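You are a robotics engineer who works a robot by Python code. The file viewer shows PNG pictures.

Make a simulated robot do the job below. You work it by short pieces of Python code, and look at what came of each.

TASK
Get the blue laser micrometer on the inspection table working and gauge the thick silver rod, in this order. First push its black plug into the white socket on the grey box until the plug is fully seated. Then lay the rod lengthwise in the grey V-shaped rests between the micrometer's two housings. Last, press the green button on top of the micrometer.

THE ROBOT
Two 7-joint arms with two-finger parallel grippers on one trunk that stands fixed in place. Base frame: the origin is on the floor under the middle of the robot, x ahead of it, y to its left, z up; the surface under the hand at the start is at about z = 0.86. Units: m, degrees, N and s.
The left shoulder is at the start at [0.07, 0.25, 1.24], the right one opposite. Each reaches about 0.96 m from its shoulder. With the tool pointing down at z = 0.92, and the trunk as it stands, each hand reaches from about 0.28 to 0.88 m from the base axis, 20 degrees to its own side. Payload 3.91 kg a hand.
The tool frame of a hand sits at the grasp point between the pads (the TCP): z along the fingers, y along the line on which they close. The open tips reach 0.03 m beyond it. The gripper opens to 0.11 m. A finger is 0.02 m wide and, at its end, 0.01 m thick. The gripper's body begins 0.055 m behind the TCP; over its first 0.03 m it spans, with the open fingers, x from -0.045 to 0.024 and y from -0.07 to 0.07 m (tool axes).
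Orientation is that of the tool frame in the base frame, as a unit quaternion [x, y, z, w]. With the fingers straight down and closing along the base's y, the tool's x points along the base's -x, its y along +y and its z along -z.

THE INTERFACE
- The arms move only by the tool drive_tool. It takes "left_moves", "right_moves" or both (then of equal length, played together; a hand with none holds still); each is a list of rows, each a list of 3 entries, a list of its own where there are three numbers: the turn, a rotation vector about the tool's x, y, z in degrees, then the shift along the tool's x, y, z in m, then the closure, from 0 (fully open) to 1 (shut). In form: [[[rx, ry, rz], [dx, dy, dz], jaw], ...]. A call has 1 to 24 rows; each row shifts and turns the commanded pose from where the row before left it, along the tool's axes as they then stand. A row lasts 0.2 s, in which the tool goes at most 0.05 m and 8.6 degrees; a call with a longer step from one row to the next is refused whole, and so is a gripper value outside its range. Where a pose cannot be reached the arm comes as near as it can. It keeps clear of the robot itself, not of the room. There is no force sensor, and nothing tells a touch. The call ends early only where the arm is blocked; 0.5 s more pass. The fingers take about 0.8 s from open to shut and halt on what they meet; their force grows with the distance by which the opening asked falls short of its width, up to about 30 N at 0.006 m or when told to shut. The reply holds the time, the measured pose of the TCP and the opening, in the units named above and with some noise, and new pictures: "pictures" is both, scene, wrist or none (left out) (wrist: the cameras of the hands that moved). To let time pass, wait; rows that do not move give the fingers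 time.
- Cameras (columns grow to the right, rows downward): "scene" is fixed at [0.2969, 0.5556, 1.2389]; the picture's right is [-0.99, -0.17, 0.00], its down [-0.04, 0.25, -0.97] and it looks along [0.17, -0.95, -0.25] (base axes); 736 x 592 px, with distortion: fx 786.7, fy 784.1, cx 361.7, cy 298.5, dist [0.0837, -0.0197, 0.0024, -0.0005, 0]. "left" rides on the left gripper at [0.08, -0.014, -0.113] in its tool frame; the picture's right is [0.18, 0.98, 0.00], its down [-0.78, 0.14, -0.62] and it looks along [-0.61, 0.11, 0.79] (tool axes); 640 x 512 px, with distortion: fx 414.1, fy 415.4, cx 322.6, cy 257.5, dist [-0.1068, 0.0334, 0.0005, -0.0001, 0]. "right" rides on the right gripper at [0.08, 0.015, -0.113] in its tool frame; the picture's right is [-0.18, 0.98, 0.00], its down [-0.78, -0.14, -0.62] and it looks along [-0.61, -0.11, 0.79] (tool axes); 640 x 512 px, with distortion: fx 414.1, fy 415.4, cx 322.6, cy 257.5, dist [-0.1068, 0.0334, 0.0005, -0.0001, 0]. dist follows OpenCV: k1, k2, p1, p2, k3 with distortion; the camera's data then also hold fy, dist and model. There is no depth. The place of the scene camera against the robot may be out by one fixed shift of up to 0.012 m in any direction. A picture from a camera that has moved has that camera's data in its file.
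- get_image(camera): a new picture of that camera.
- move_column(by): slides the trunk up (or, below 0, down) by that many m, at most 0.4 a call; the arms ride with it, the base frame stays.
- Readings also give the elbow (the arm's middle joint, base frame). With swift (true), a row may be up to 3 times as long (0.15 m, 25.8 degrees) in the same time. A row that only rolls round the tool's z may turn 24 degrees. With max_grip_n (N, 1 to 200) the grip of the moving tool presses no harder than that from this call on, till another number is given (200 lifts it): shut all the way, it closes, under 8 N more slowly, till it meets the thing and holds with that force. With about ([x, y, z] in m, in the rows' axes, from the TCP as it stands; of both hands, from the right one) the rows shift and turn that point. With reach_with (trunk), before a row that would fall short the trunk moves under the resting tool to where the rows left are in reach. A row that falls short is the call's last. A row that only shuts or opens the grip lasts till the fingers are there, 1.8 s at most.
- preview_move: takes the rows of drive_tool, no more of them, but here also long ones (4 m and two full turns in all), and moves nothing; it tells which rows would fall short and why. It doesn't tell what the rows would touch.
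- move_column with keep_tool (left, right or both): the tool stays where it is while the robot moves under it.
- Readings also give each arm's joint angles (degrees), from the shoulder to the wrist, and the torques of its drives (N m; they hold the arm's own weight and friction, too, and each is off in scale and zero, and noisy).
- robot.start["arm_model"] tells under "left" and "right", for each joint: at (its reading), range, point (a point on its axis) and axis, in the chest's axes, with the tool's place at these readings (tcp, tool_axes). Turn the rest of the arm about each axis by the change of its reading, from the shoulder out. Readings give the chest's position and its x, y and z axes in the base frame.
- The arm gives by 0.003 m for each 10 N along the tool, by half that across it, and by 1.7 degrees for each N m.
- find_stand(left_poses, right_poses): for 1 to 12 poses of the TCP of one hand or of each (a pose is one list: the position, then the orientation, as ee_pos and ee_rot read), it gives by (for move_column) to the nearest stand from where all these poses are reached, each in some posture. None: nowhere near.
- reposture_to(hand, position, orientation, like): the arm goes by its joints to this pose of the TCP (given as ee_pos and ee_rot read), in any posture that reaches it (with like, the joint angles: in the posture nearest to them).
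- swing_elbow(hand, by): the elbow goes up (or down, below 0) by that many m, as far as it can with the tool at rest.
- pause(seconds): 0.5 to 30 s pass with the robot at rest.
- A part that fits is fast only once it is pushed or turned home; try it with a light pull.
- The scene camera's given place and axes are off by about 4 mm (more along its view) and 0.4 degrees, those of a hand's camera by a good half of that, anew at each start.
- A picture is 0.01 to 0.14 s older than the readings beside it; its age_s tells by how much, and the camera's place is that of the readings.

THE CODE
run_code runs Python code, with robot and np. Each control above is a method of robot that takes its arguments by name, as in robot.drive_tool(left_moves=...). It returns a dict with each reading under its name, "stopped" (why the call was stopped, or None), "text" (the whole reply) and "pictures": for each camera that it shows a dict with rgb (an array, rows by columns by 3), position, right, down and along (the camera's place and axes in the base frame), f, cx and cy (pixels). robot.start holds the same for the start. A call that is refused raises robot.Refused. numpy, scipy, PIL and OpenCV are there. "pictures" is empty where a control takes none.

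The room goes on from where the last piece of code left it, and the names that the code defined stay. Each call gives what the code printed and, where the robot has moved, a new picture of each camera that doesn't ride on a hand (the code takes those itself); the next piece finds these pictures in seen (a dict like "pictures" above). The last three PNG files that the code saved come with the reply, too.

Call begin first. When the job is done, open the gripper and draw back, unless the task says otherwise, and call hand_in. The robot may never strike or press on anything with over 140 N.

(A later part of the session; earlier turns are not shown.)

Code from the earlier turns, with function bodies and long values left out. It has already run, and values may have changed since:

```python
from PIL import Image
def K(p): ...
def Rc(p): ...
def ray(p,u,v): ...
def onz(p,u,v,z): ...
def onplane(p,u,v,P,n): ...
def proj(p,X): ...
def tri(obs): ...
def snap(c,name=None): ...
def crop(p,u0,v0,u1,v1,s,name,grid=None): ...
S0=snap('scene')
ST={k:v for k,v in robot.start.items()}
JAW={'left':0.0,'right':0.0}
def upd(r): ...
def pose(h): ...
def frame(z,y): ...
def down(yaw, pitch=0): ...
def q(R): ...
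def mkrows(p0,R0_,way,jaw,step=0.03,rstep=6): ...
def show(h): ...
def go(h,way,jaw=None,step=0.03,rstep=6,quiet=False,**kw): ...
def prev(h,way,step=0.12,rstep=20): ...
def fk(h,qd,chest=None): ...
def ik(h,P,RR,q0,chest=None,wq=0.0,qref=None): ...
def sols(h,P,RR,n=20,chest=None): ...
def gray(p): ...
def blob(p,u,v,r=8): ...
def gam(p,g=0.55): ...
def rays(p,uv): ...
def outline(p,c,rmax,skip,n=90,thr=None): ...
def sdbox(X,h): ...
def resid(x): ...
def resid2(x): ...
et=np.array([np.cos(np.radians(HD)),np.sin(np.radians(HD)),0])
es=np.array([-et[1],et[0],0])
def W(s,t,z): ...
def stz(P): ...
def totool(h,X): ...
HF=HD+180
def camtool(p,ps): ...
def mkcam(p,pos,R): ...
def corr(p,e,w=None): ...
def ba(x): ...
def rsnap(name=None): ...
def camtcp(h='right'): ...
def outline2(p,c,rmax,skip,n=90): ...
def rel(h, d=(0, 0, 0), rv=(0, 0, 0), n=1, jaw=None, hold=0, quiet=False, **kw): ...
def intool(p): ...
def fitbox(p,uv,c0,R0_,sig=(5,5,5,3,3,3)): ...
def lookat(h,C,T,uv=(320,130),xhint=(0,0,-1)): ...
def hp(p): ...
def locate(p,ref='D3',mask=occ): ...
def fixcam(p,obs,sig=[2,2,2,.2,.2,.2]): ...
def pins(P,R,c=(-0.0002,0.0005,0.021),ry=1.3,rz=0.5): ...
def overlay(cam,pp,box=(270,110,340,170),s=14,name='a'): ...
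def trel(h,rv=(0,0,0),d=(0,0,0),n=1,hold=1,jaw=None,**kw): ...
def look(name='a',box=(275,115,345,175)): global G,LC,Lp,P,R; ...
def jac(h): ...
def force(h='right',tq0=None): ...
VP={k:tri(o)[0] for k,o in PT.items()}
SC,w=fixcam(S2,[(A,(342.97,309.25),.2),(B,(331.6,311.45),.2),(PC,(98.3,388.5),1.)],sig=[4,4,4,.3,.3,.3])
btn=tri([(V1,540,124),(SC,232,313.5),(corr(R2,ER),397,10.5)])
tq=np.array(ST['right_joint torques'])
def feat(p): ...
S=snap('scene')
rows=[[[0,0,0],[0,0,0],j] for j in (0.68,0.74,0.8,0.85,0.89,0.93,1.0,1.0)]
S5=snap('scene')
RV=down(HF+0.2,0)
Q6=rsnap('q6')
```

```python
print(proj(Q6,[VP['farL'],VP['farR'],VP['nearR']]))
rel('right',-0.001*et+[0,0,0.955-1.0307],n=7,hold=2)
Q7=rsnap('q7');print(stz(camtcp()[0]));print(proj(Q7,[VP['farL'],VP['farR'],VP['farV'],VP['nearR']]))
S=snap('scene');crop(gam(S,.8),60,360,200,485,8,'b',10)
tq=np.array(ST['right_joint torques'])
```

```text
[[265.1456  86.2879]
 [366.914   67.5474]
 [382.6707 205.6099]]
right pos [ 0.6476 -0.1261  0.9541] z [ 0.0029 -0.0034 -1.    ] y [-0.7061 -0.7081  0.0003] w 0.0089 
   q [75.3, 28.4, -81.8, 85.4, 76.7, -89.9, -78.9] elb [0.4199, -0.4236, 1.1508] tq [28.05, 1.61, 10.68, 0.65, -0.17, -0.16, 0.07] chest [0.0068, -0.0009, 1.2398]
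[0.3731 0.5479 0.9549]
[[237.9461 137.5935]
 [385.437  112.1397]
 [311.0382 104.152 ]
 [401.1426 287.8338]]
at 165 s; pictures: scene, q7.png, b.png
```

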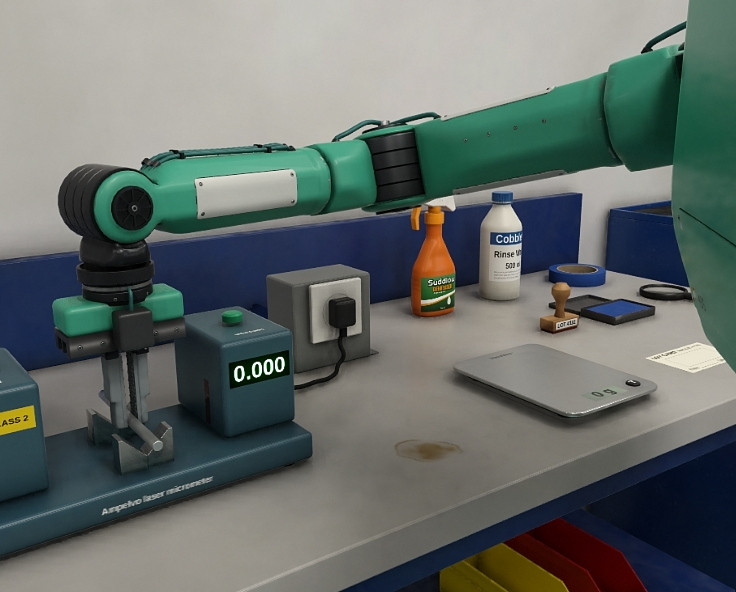

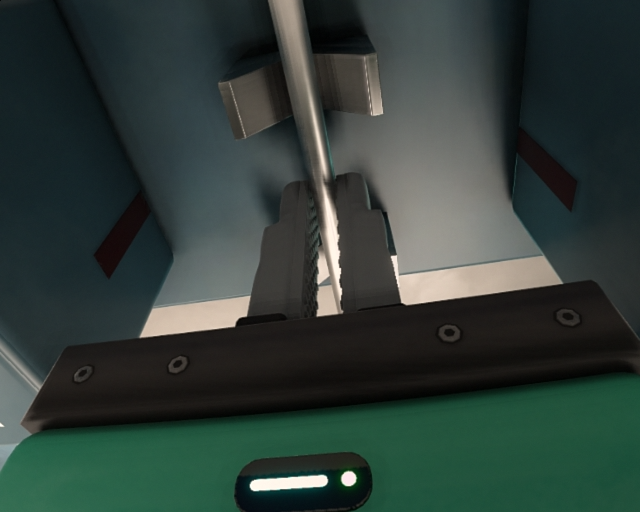

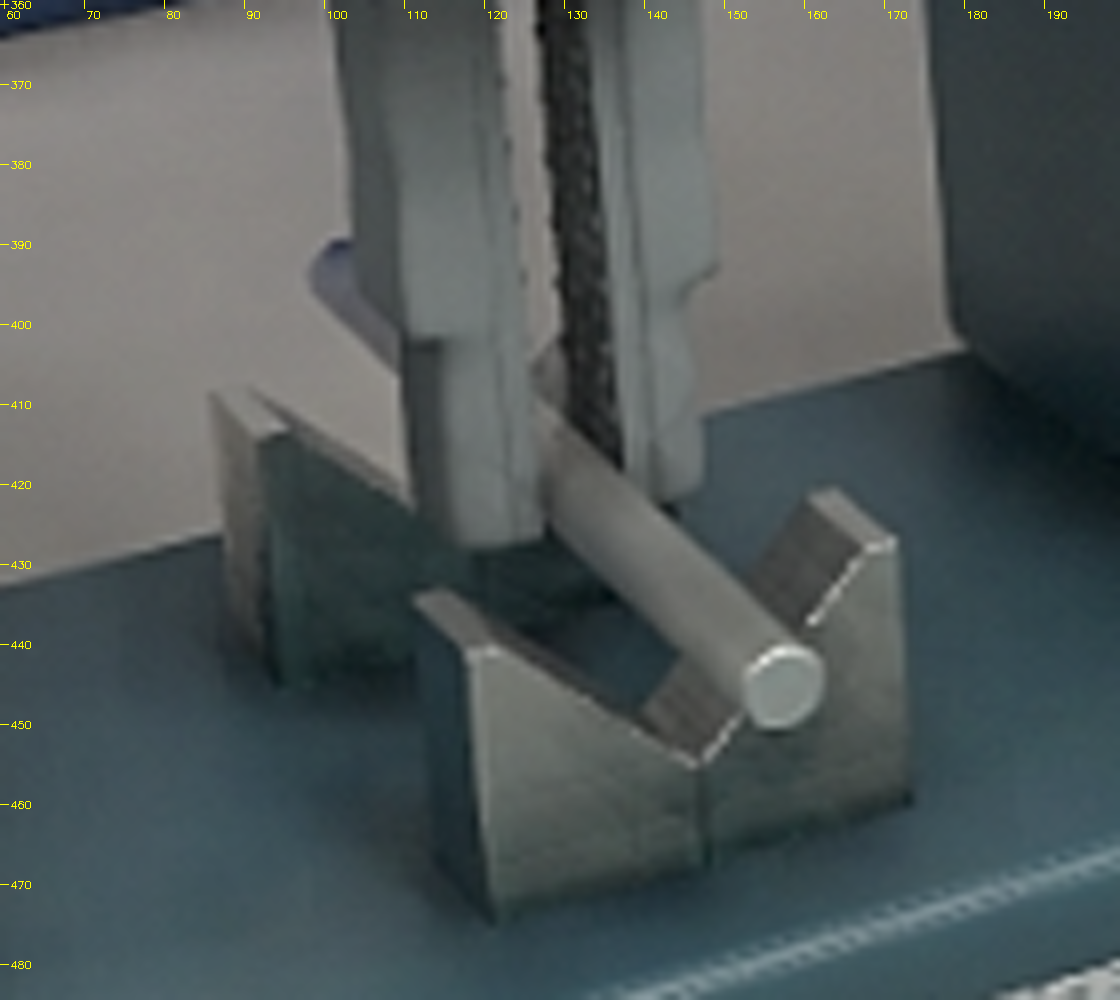

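```python
print('end',stz(onplane(SC,157.3,445.3,W(0,0.469,0),et)),'seat px',proj(SC,W(0.373,0.469,0.9143)))
it=intool(Q7);zt=(0.9549-0.929)
print('farV mid in tool',(onplane(it,237.5,140,[0,0,zt],[0,0,1])+onplane(it,383,114,[0,0,zt],[0,0,1]))/2)
ims=[]
for d in (0.010,0.002,0.002,0.0015):
    rel('right',[0,0,-d],n=max(1,int(d/0.003)),hold=2,quiet=True)
    S=snap('scene');ims.append(crop(gam(S,.8),135,430,180,475,8,'b',10))
    print(d,'z read',pose('right')[0][2],'cam',stz(camtcp()[0]),'F',force('right',tq))
Image.fromarray(np.hstack(ims)).save('b.png');Q8=rsnap('q8')
```

```text
end [0.3737 0.469  0.9294] seat px [[159.1175 460.3664]]
farV mid in tool [ 0.03   -0.0002  0.0259]
0.01 z read 0.9439 cam [0.3721 0.5504 0.9451] F [-1.7225  1.5685 -0.9329]
0.002 z read 0.9426 cam [0.3722 0.5482 0.9414] F [-3.1499 -0.5077  0.6179]
0.002 z read 0.9421 cam [0.3733 0.5478 0.9416] F [-2.3792  1.5873 -0.8428]
0.0015 z read 0.9403 cam [0.3731 0.5479 0.9408] F [-7.2238 -1.2489 -1.5916]
at 168 s; pictures: scene, b.png, q8.png
```

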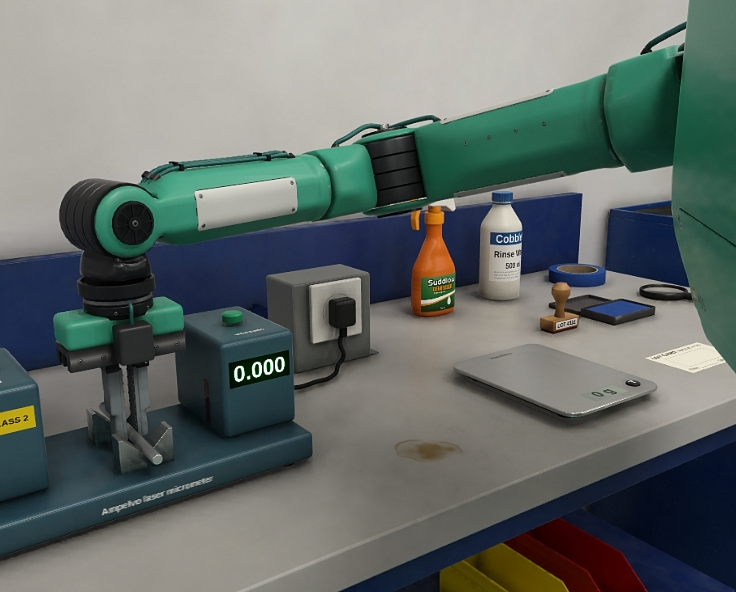

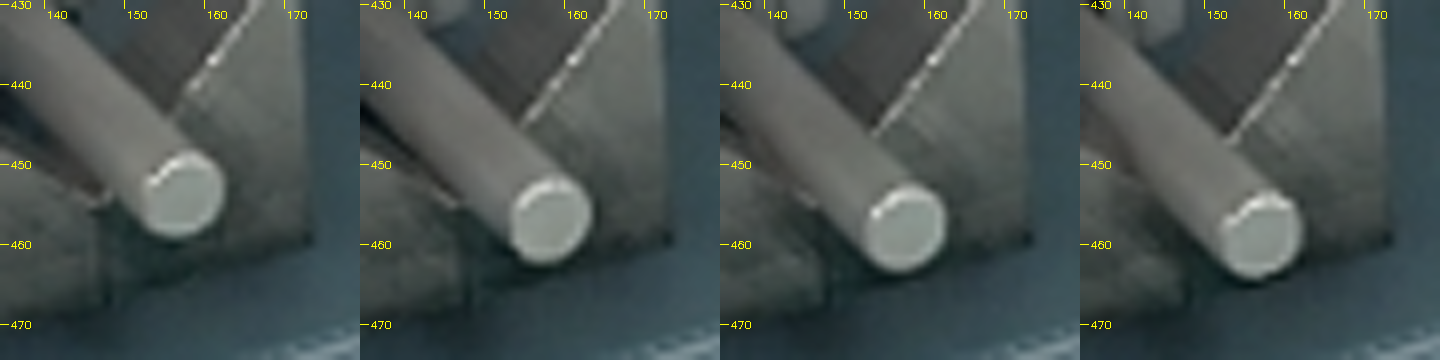

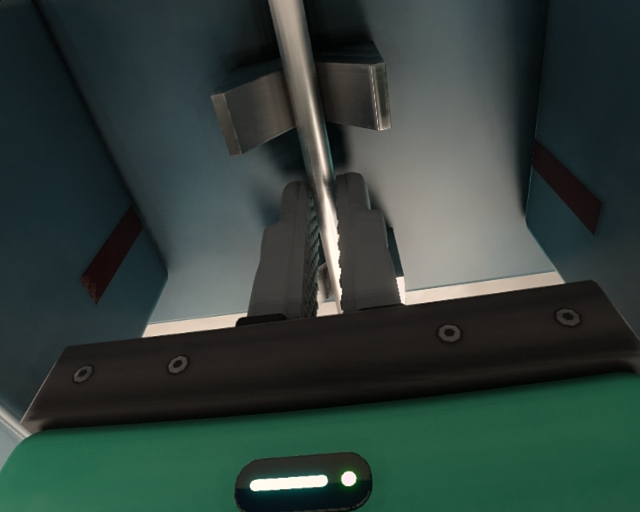

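```python
ims=[ims[-1]]
for d in (0.0012,0.0012):
    rel('right',[0,0,-d],n=1,hold=2,quiet=True)
    S=snap('scene');ims.append(crop(gam(S,.8),135,430,180,475,8,'b',10))
    print(d,'z read',pose('right')[0][2],'cam',stz(camtcp()[0]),'F',force('right',tq))
Image.fromarray(np.hstack(ims)).save('b.png')
```

```text
0.0012 z read 0.9403 cam [0.373  0.5479 0.9408] F [-3.6022 -0.952  -5.0513]
0.0012 z read 0.9402 cam [0.3733 0.5475 0.9401] F [-3.42   -0.8382 -6.4676]
at 169 s; pictures: scene, b.png
```

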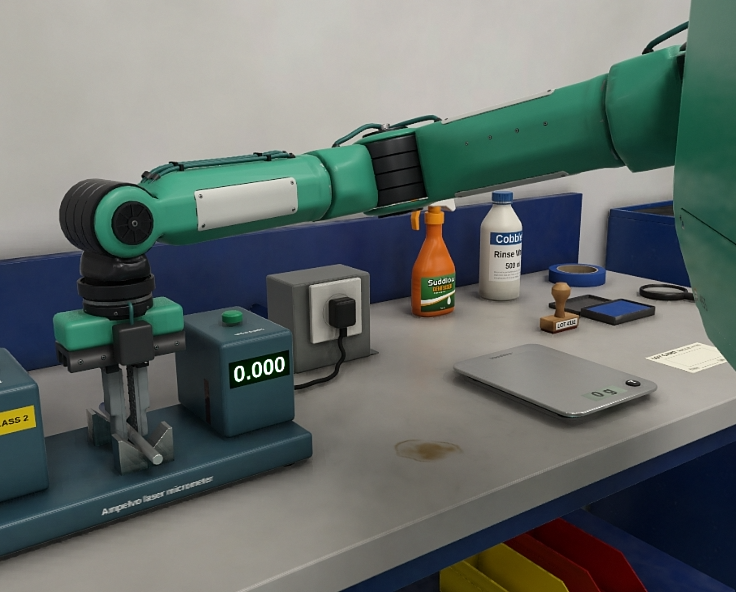

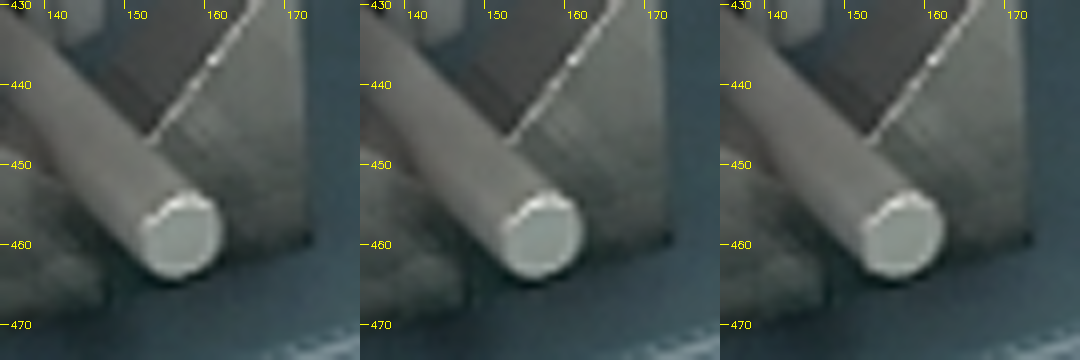

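```python
rel('right',[0,0,0.002],n=1,hold=1,quiet=True)
r=upd(robot.drive_tool(right_moves=[[[0,0,0],[0,0,0],j] for j in (0.92,0.86,0.8,0.74,0.68,0.68)],pictures='none'));JAW['right']=0.68
rel('right',[0,0,0.03],n=4,hold=0,quiet=True)
go('right',[(W(0.373,0.575,1.07),down(HF,-5))],step=0.02)
Q9=rsnap('q9');S=snap('scene');crop(gam(S,.8),60,360,200,485,8,'b',10)
```

```text
right pos [ 0.671  -0.1434  1.0697] z [ 0.0642 -0.0697 -0.9955] y [-0.7055 -0.7087  0.0042] w 0.0358 
   q [85.6, 28.4, -79.8, 84.8, 80.0, -98.6, -80.1] elb [0.4276, -0.4237, 1.2116] tq [28.46, 0.09, 9.7, -0.43, -0.28, -0.21, 0.15] chest [0.0056, -0.0, 1.2386]
   err [ 0.0012  0.0018 -0.0003] [-0.4747 -0.1375  0.3295]
at 175 s; pictures: scene, q9.png, b.png
```

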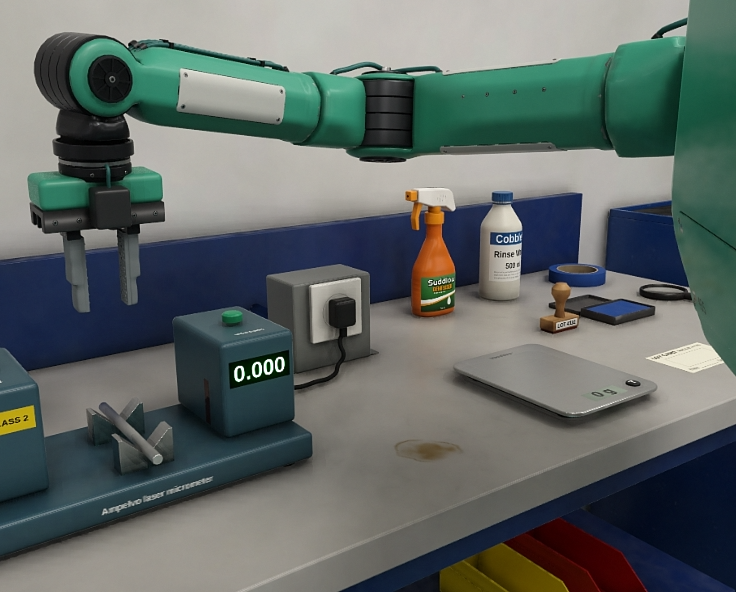

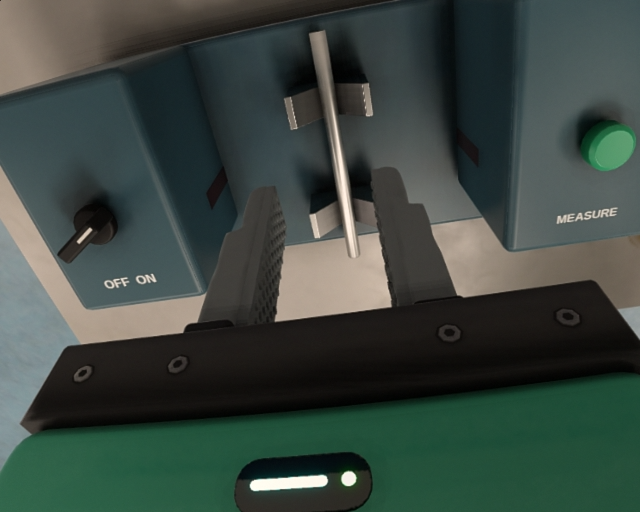

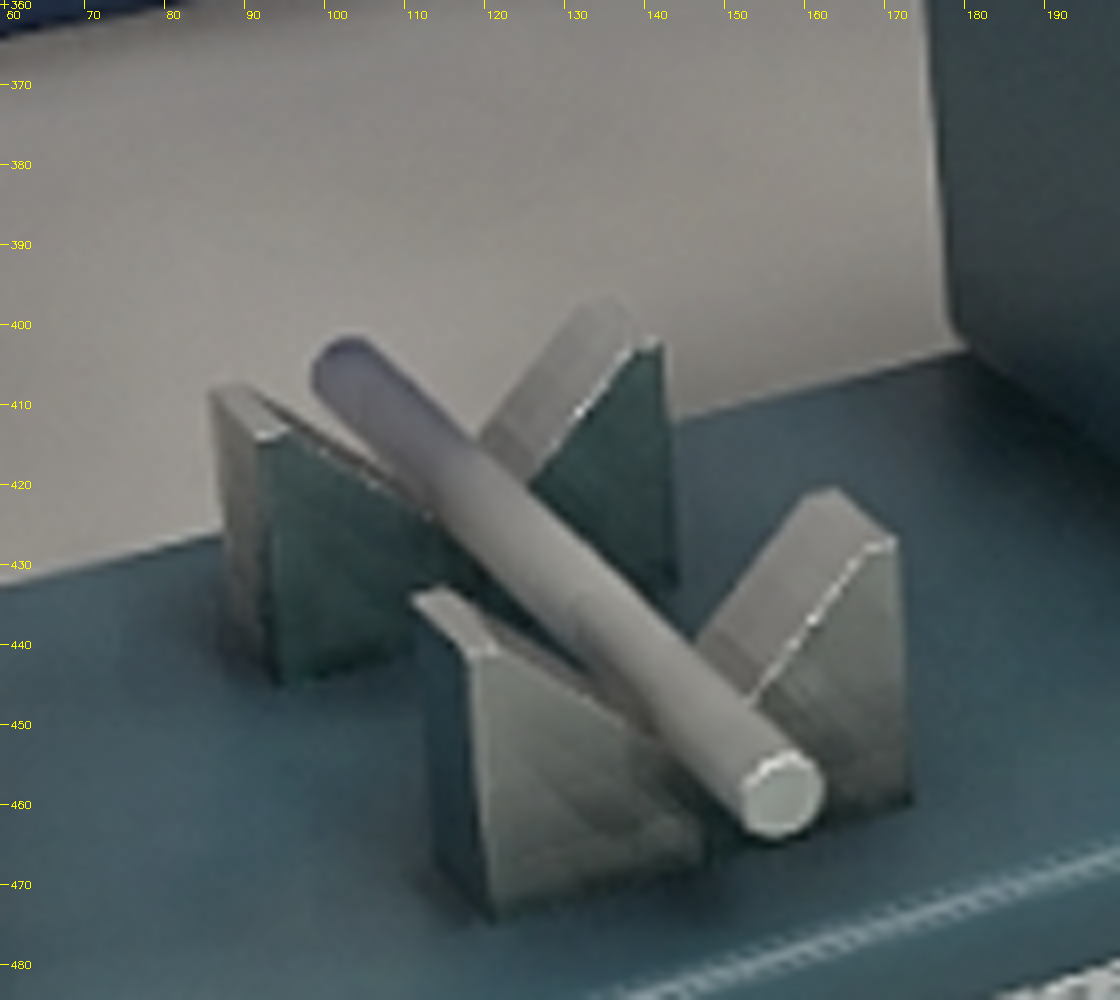

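```python
go('right',[(W(0.245,0.571,1.09),down(HF,0))],step=0.02)
Q10=rsnap('q10')
crop(Q10,270,110,390,230,7,'a',10);S=snap('scene');crop(S,205,295,265,340,12,'b',5)
print(proj(Q10,btn[0]))
```

```text
right pos [ 0.5751 -0.2335  1.0899] z [-0.0018  0.0008 -1.    ] y [-0.7124 -0.7017  0.0008] w 0.0358 
   q [84.4, 46.9, -76.5, 104.7, 88.6, -99.9, -77.3] elb [0.3594, -0.5271, 1.2176] tq [22.85, 0.94, 10.39, 0.27, -0.08, -0.15, 0.06] chest [0.0048, -0.0005, 1.2388]
   err [-0.0011 -0.001  -0.0001] [ 0.0441  0.1058 -0.2337]
[[323.4604 147.3553]]
at 177 s; pictures: scene, q10.png, a.png, b.png
```

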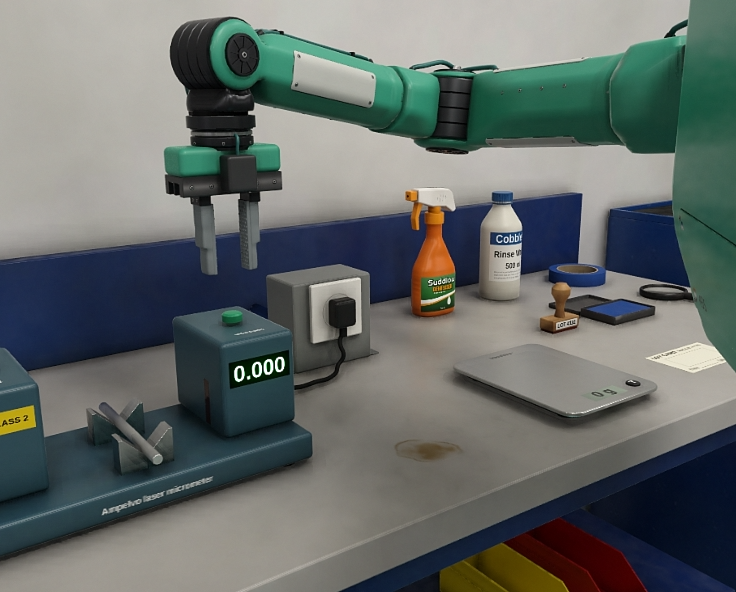

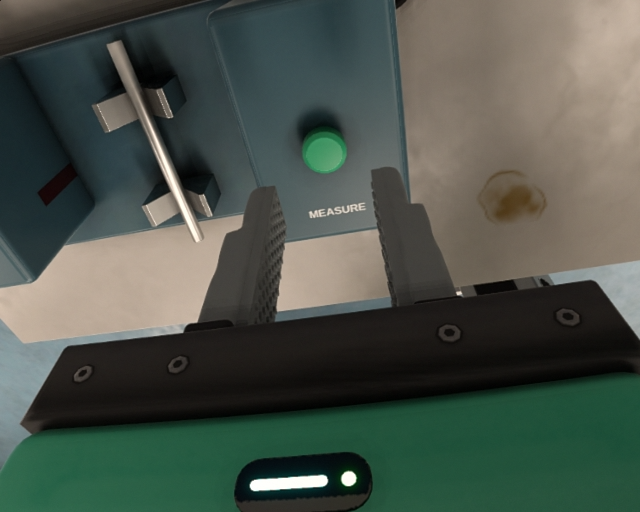

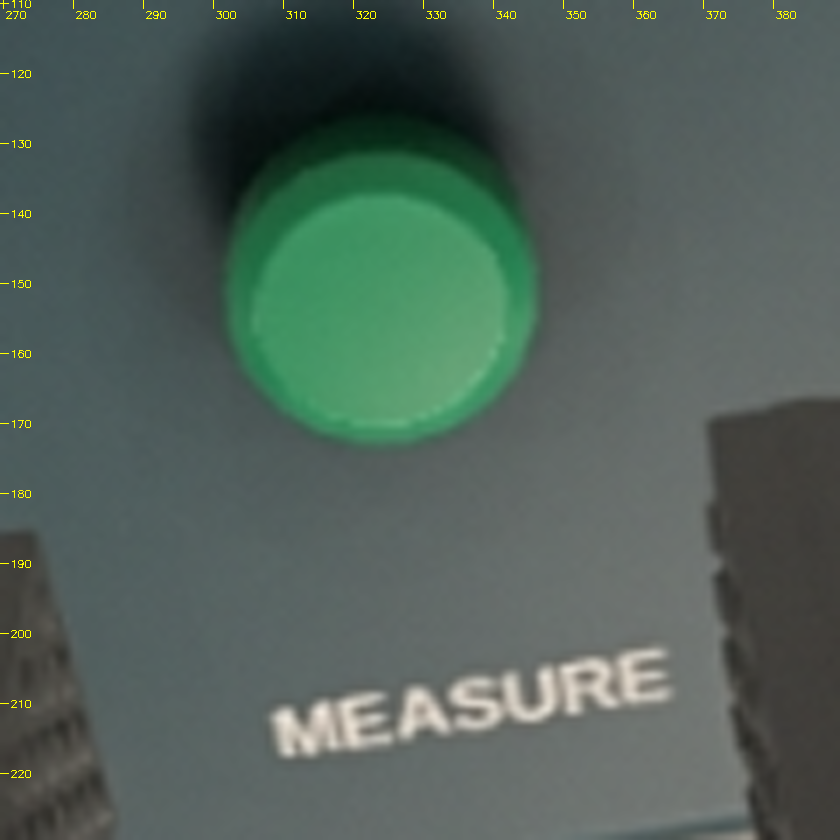

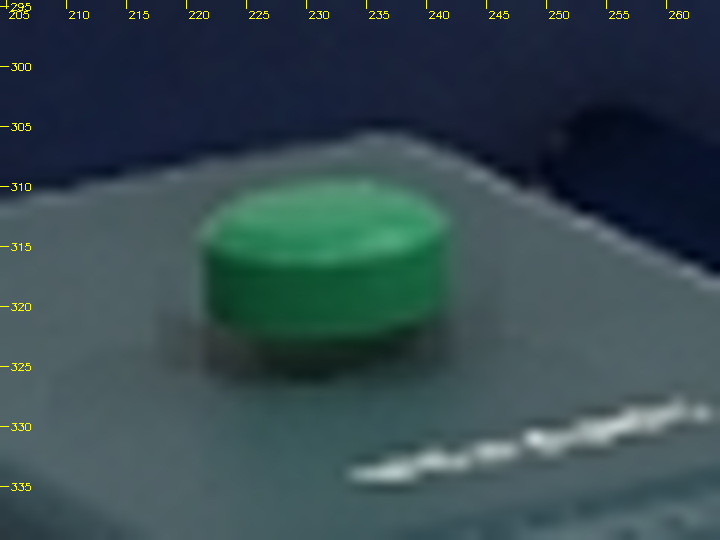

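```python
BT,e=tri([(Q10,323.7,153.8),(SC,231.5,312),(Q9,610,146.5)]);print(stz(BT),e)
r=upd(robot.drive_tool(right_moves=[[[0,0,0],[0,0,0],1.0]],pictures='none'));JAW['right']=1.0
Pm=(camtcp()[0]+pose('right')[0])/2
rel('right',BT+[0,0,0.030+0.004]-Pm,n=5,hold=2)
tq=np.array(ST['right_joint torques'])
S=snap('scene');crop(S,195,270,305,400,7,'b',10);Q11=rsnap('q11')
```

```text
[0.2465 0.5692 1.0116] [0.0009 0.0006 0.0005]
right pos [ 0.5774 -0.2303  1.0462] z [-0.0018  0.0008 -1.    ] y [-0.7124 -0.7017  0.0008] w 0.0 
   q [80.6, 46.7, -77.9, 104.7, 85.1, -96.5, -77.5] elb [0.3539, -0.5268, 1.1999] tq [23.73, 2.33, 9.66, 1.19, -0.05, -0.07, 0.07] chest [0.0048, -0.0005, 1.2388]
at 179 s; pictures: scene, b.png, q11.png
```

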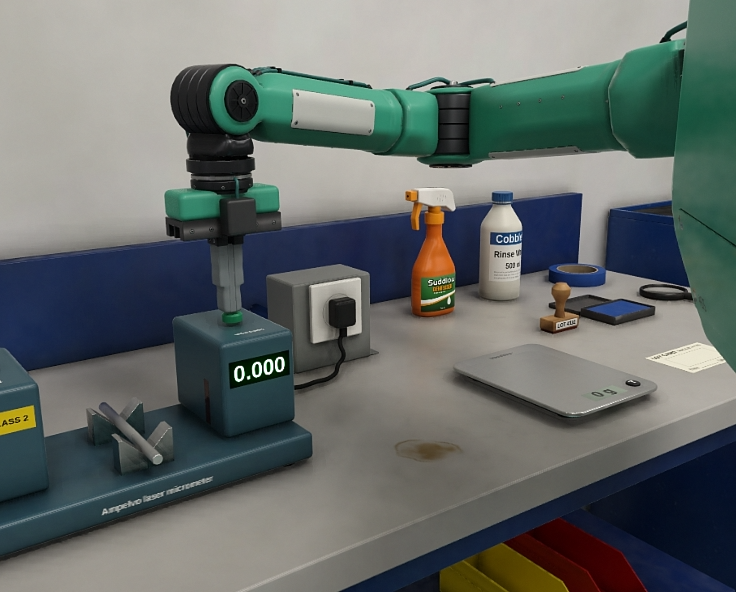

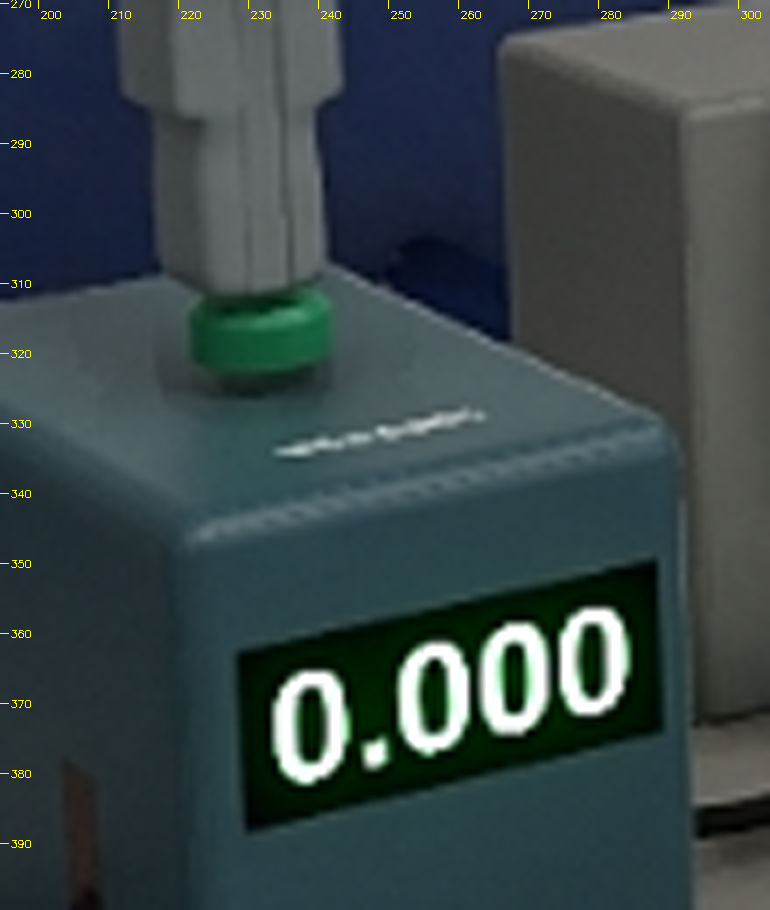

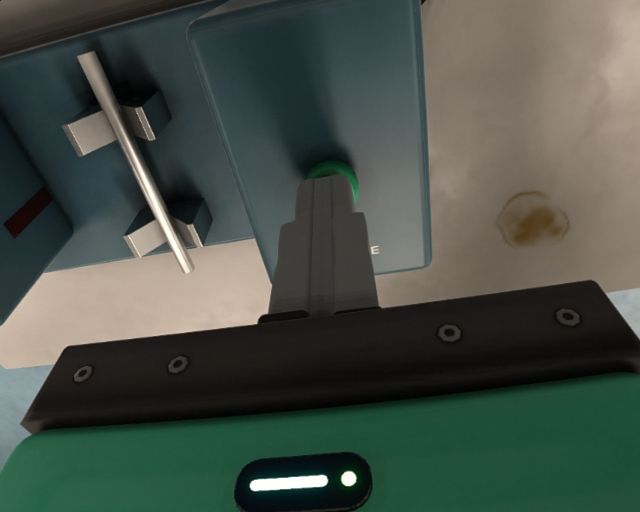

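```python
rel('right',-es*0.002,n=1,hold=1,quiet=True)
ims=[];disp=lambda S:gray(S)[352:386,230:288]
d0=disp(snap('scene'))
for d in (0.005,0.002,0.002,0.002):
    rel('right',[0,0,-d],n=2,hold=1,quiet=True)
    S=snap('scene');ims.append(crop(S,205,285,300,395,4,'b'))
    ch=np.abs(disp(S)-d0).mean()
    print(d,'z read',pose('right')[0][2],'cam',camtcp()[0][2],'F',force('right',tq),'display change',ch)
    if ch>12: break
Image.fromarray(np.hstack(ims)).save('b.png')
```

```text
0.005 z read 1.0409 cam 1.041600657982469 F [ 0.3442  0.9399 -2.6153] display change 0.6756254225828261
0.002 z read 1.0394 cam 1.0406157669185752 F [ 2.4329  3.5835 -5.2934] display change 15.200980392156863
at 181 s; pictures: scene, b.png
```

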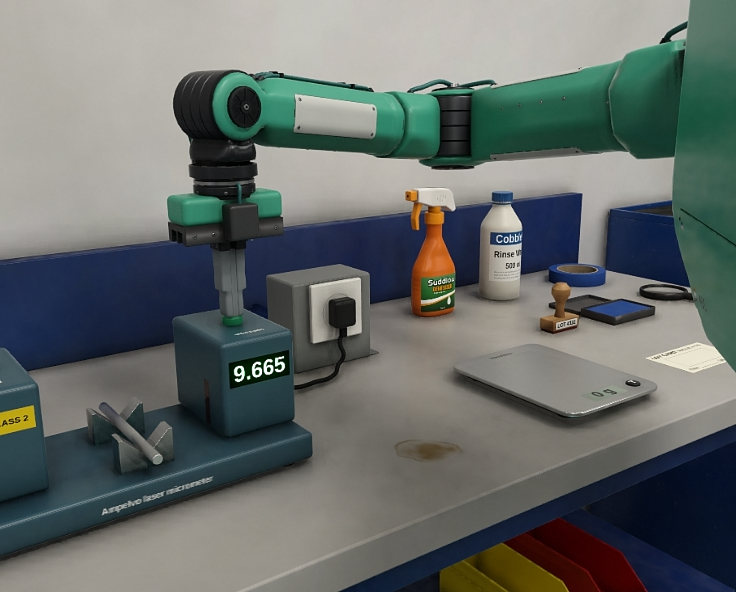

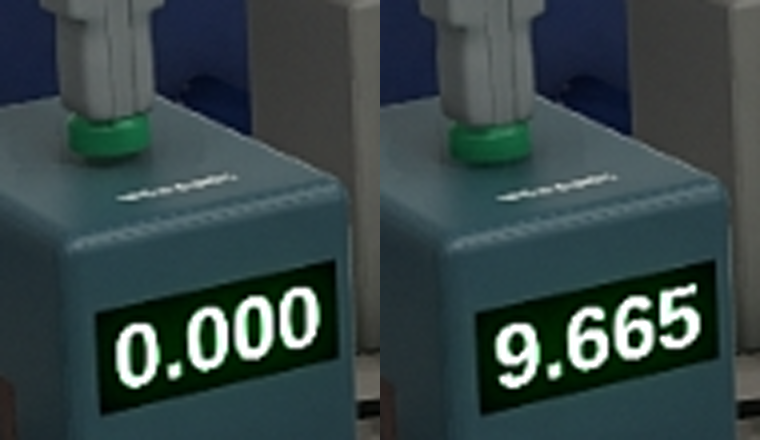

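```python
rel('right',[0,0,-0.0015],n=1,hold=1,quiet=True);print(force('right',tq))
rel('right',[0,0,0.05],n=4,hold=0,quiet=True)
go('right',[(W(0.22,0.58,1.17),down(HF,-12))],jaw=0.0,step=0.025)
r=upd(robot.pause(seconds=3))
F1=rsnap('f1');S=snap('scene')
Image.fromarray(np.hstack([crop(S0,0,180,736,592,1,'b'),crop(S,0,180,736,592,1,'b')])).save('b.png')
```

```text
[ 2.7243  2.5651 -5.7582]
right pos [ 0.565  -0.2573  1.1702] z [ 0.1446 -0.1396 -0.9796] y [-0.7073 -0.7069 -0.0036] w 0.1098 
   q [98.6, 49.1, -82.6, 109.3, 88.2, -103.9, -76.0] elb [0.3416, -0.5394, 1.2814] tq [21.28, -1.73, 9.22, -2.1, -0.5, -0.11, 0.04] chest [0.0043, -0.0005, 1.2384]
   err [ 0.0002 -0.0008  0.0002] [0.4338 0.1392 0.1859]
at 187 s; pictures: scene, f1.png, b.png
```

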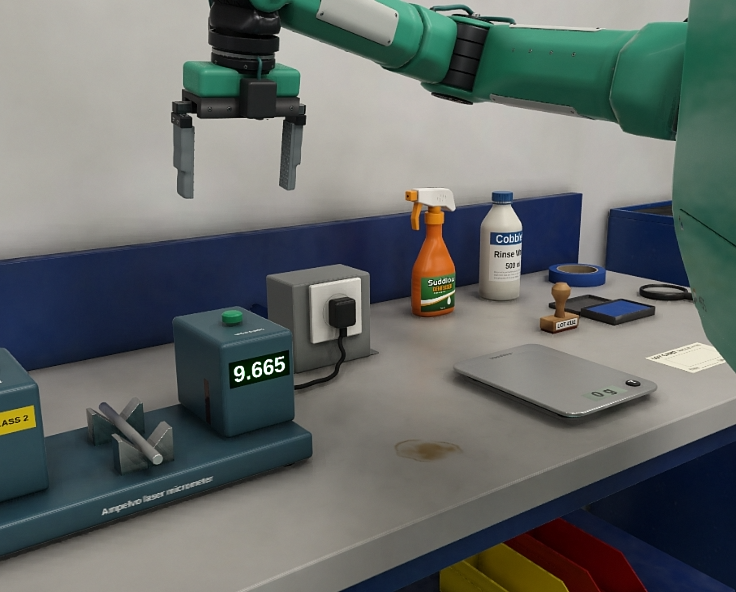

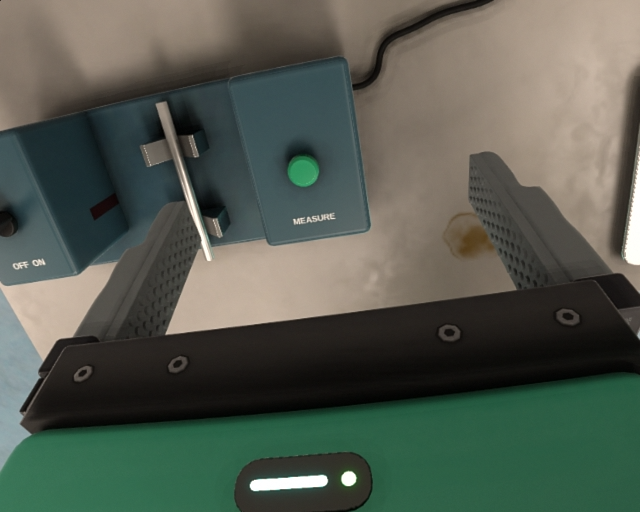

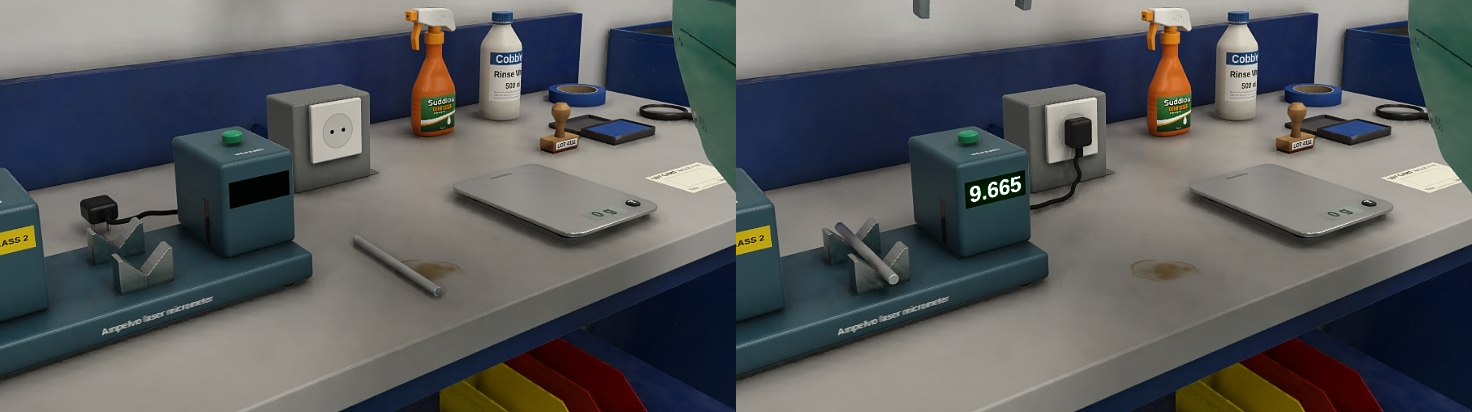

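Request:
hand_in()

```text
Handed in.
```

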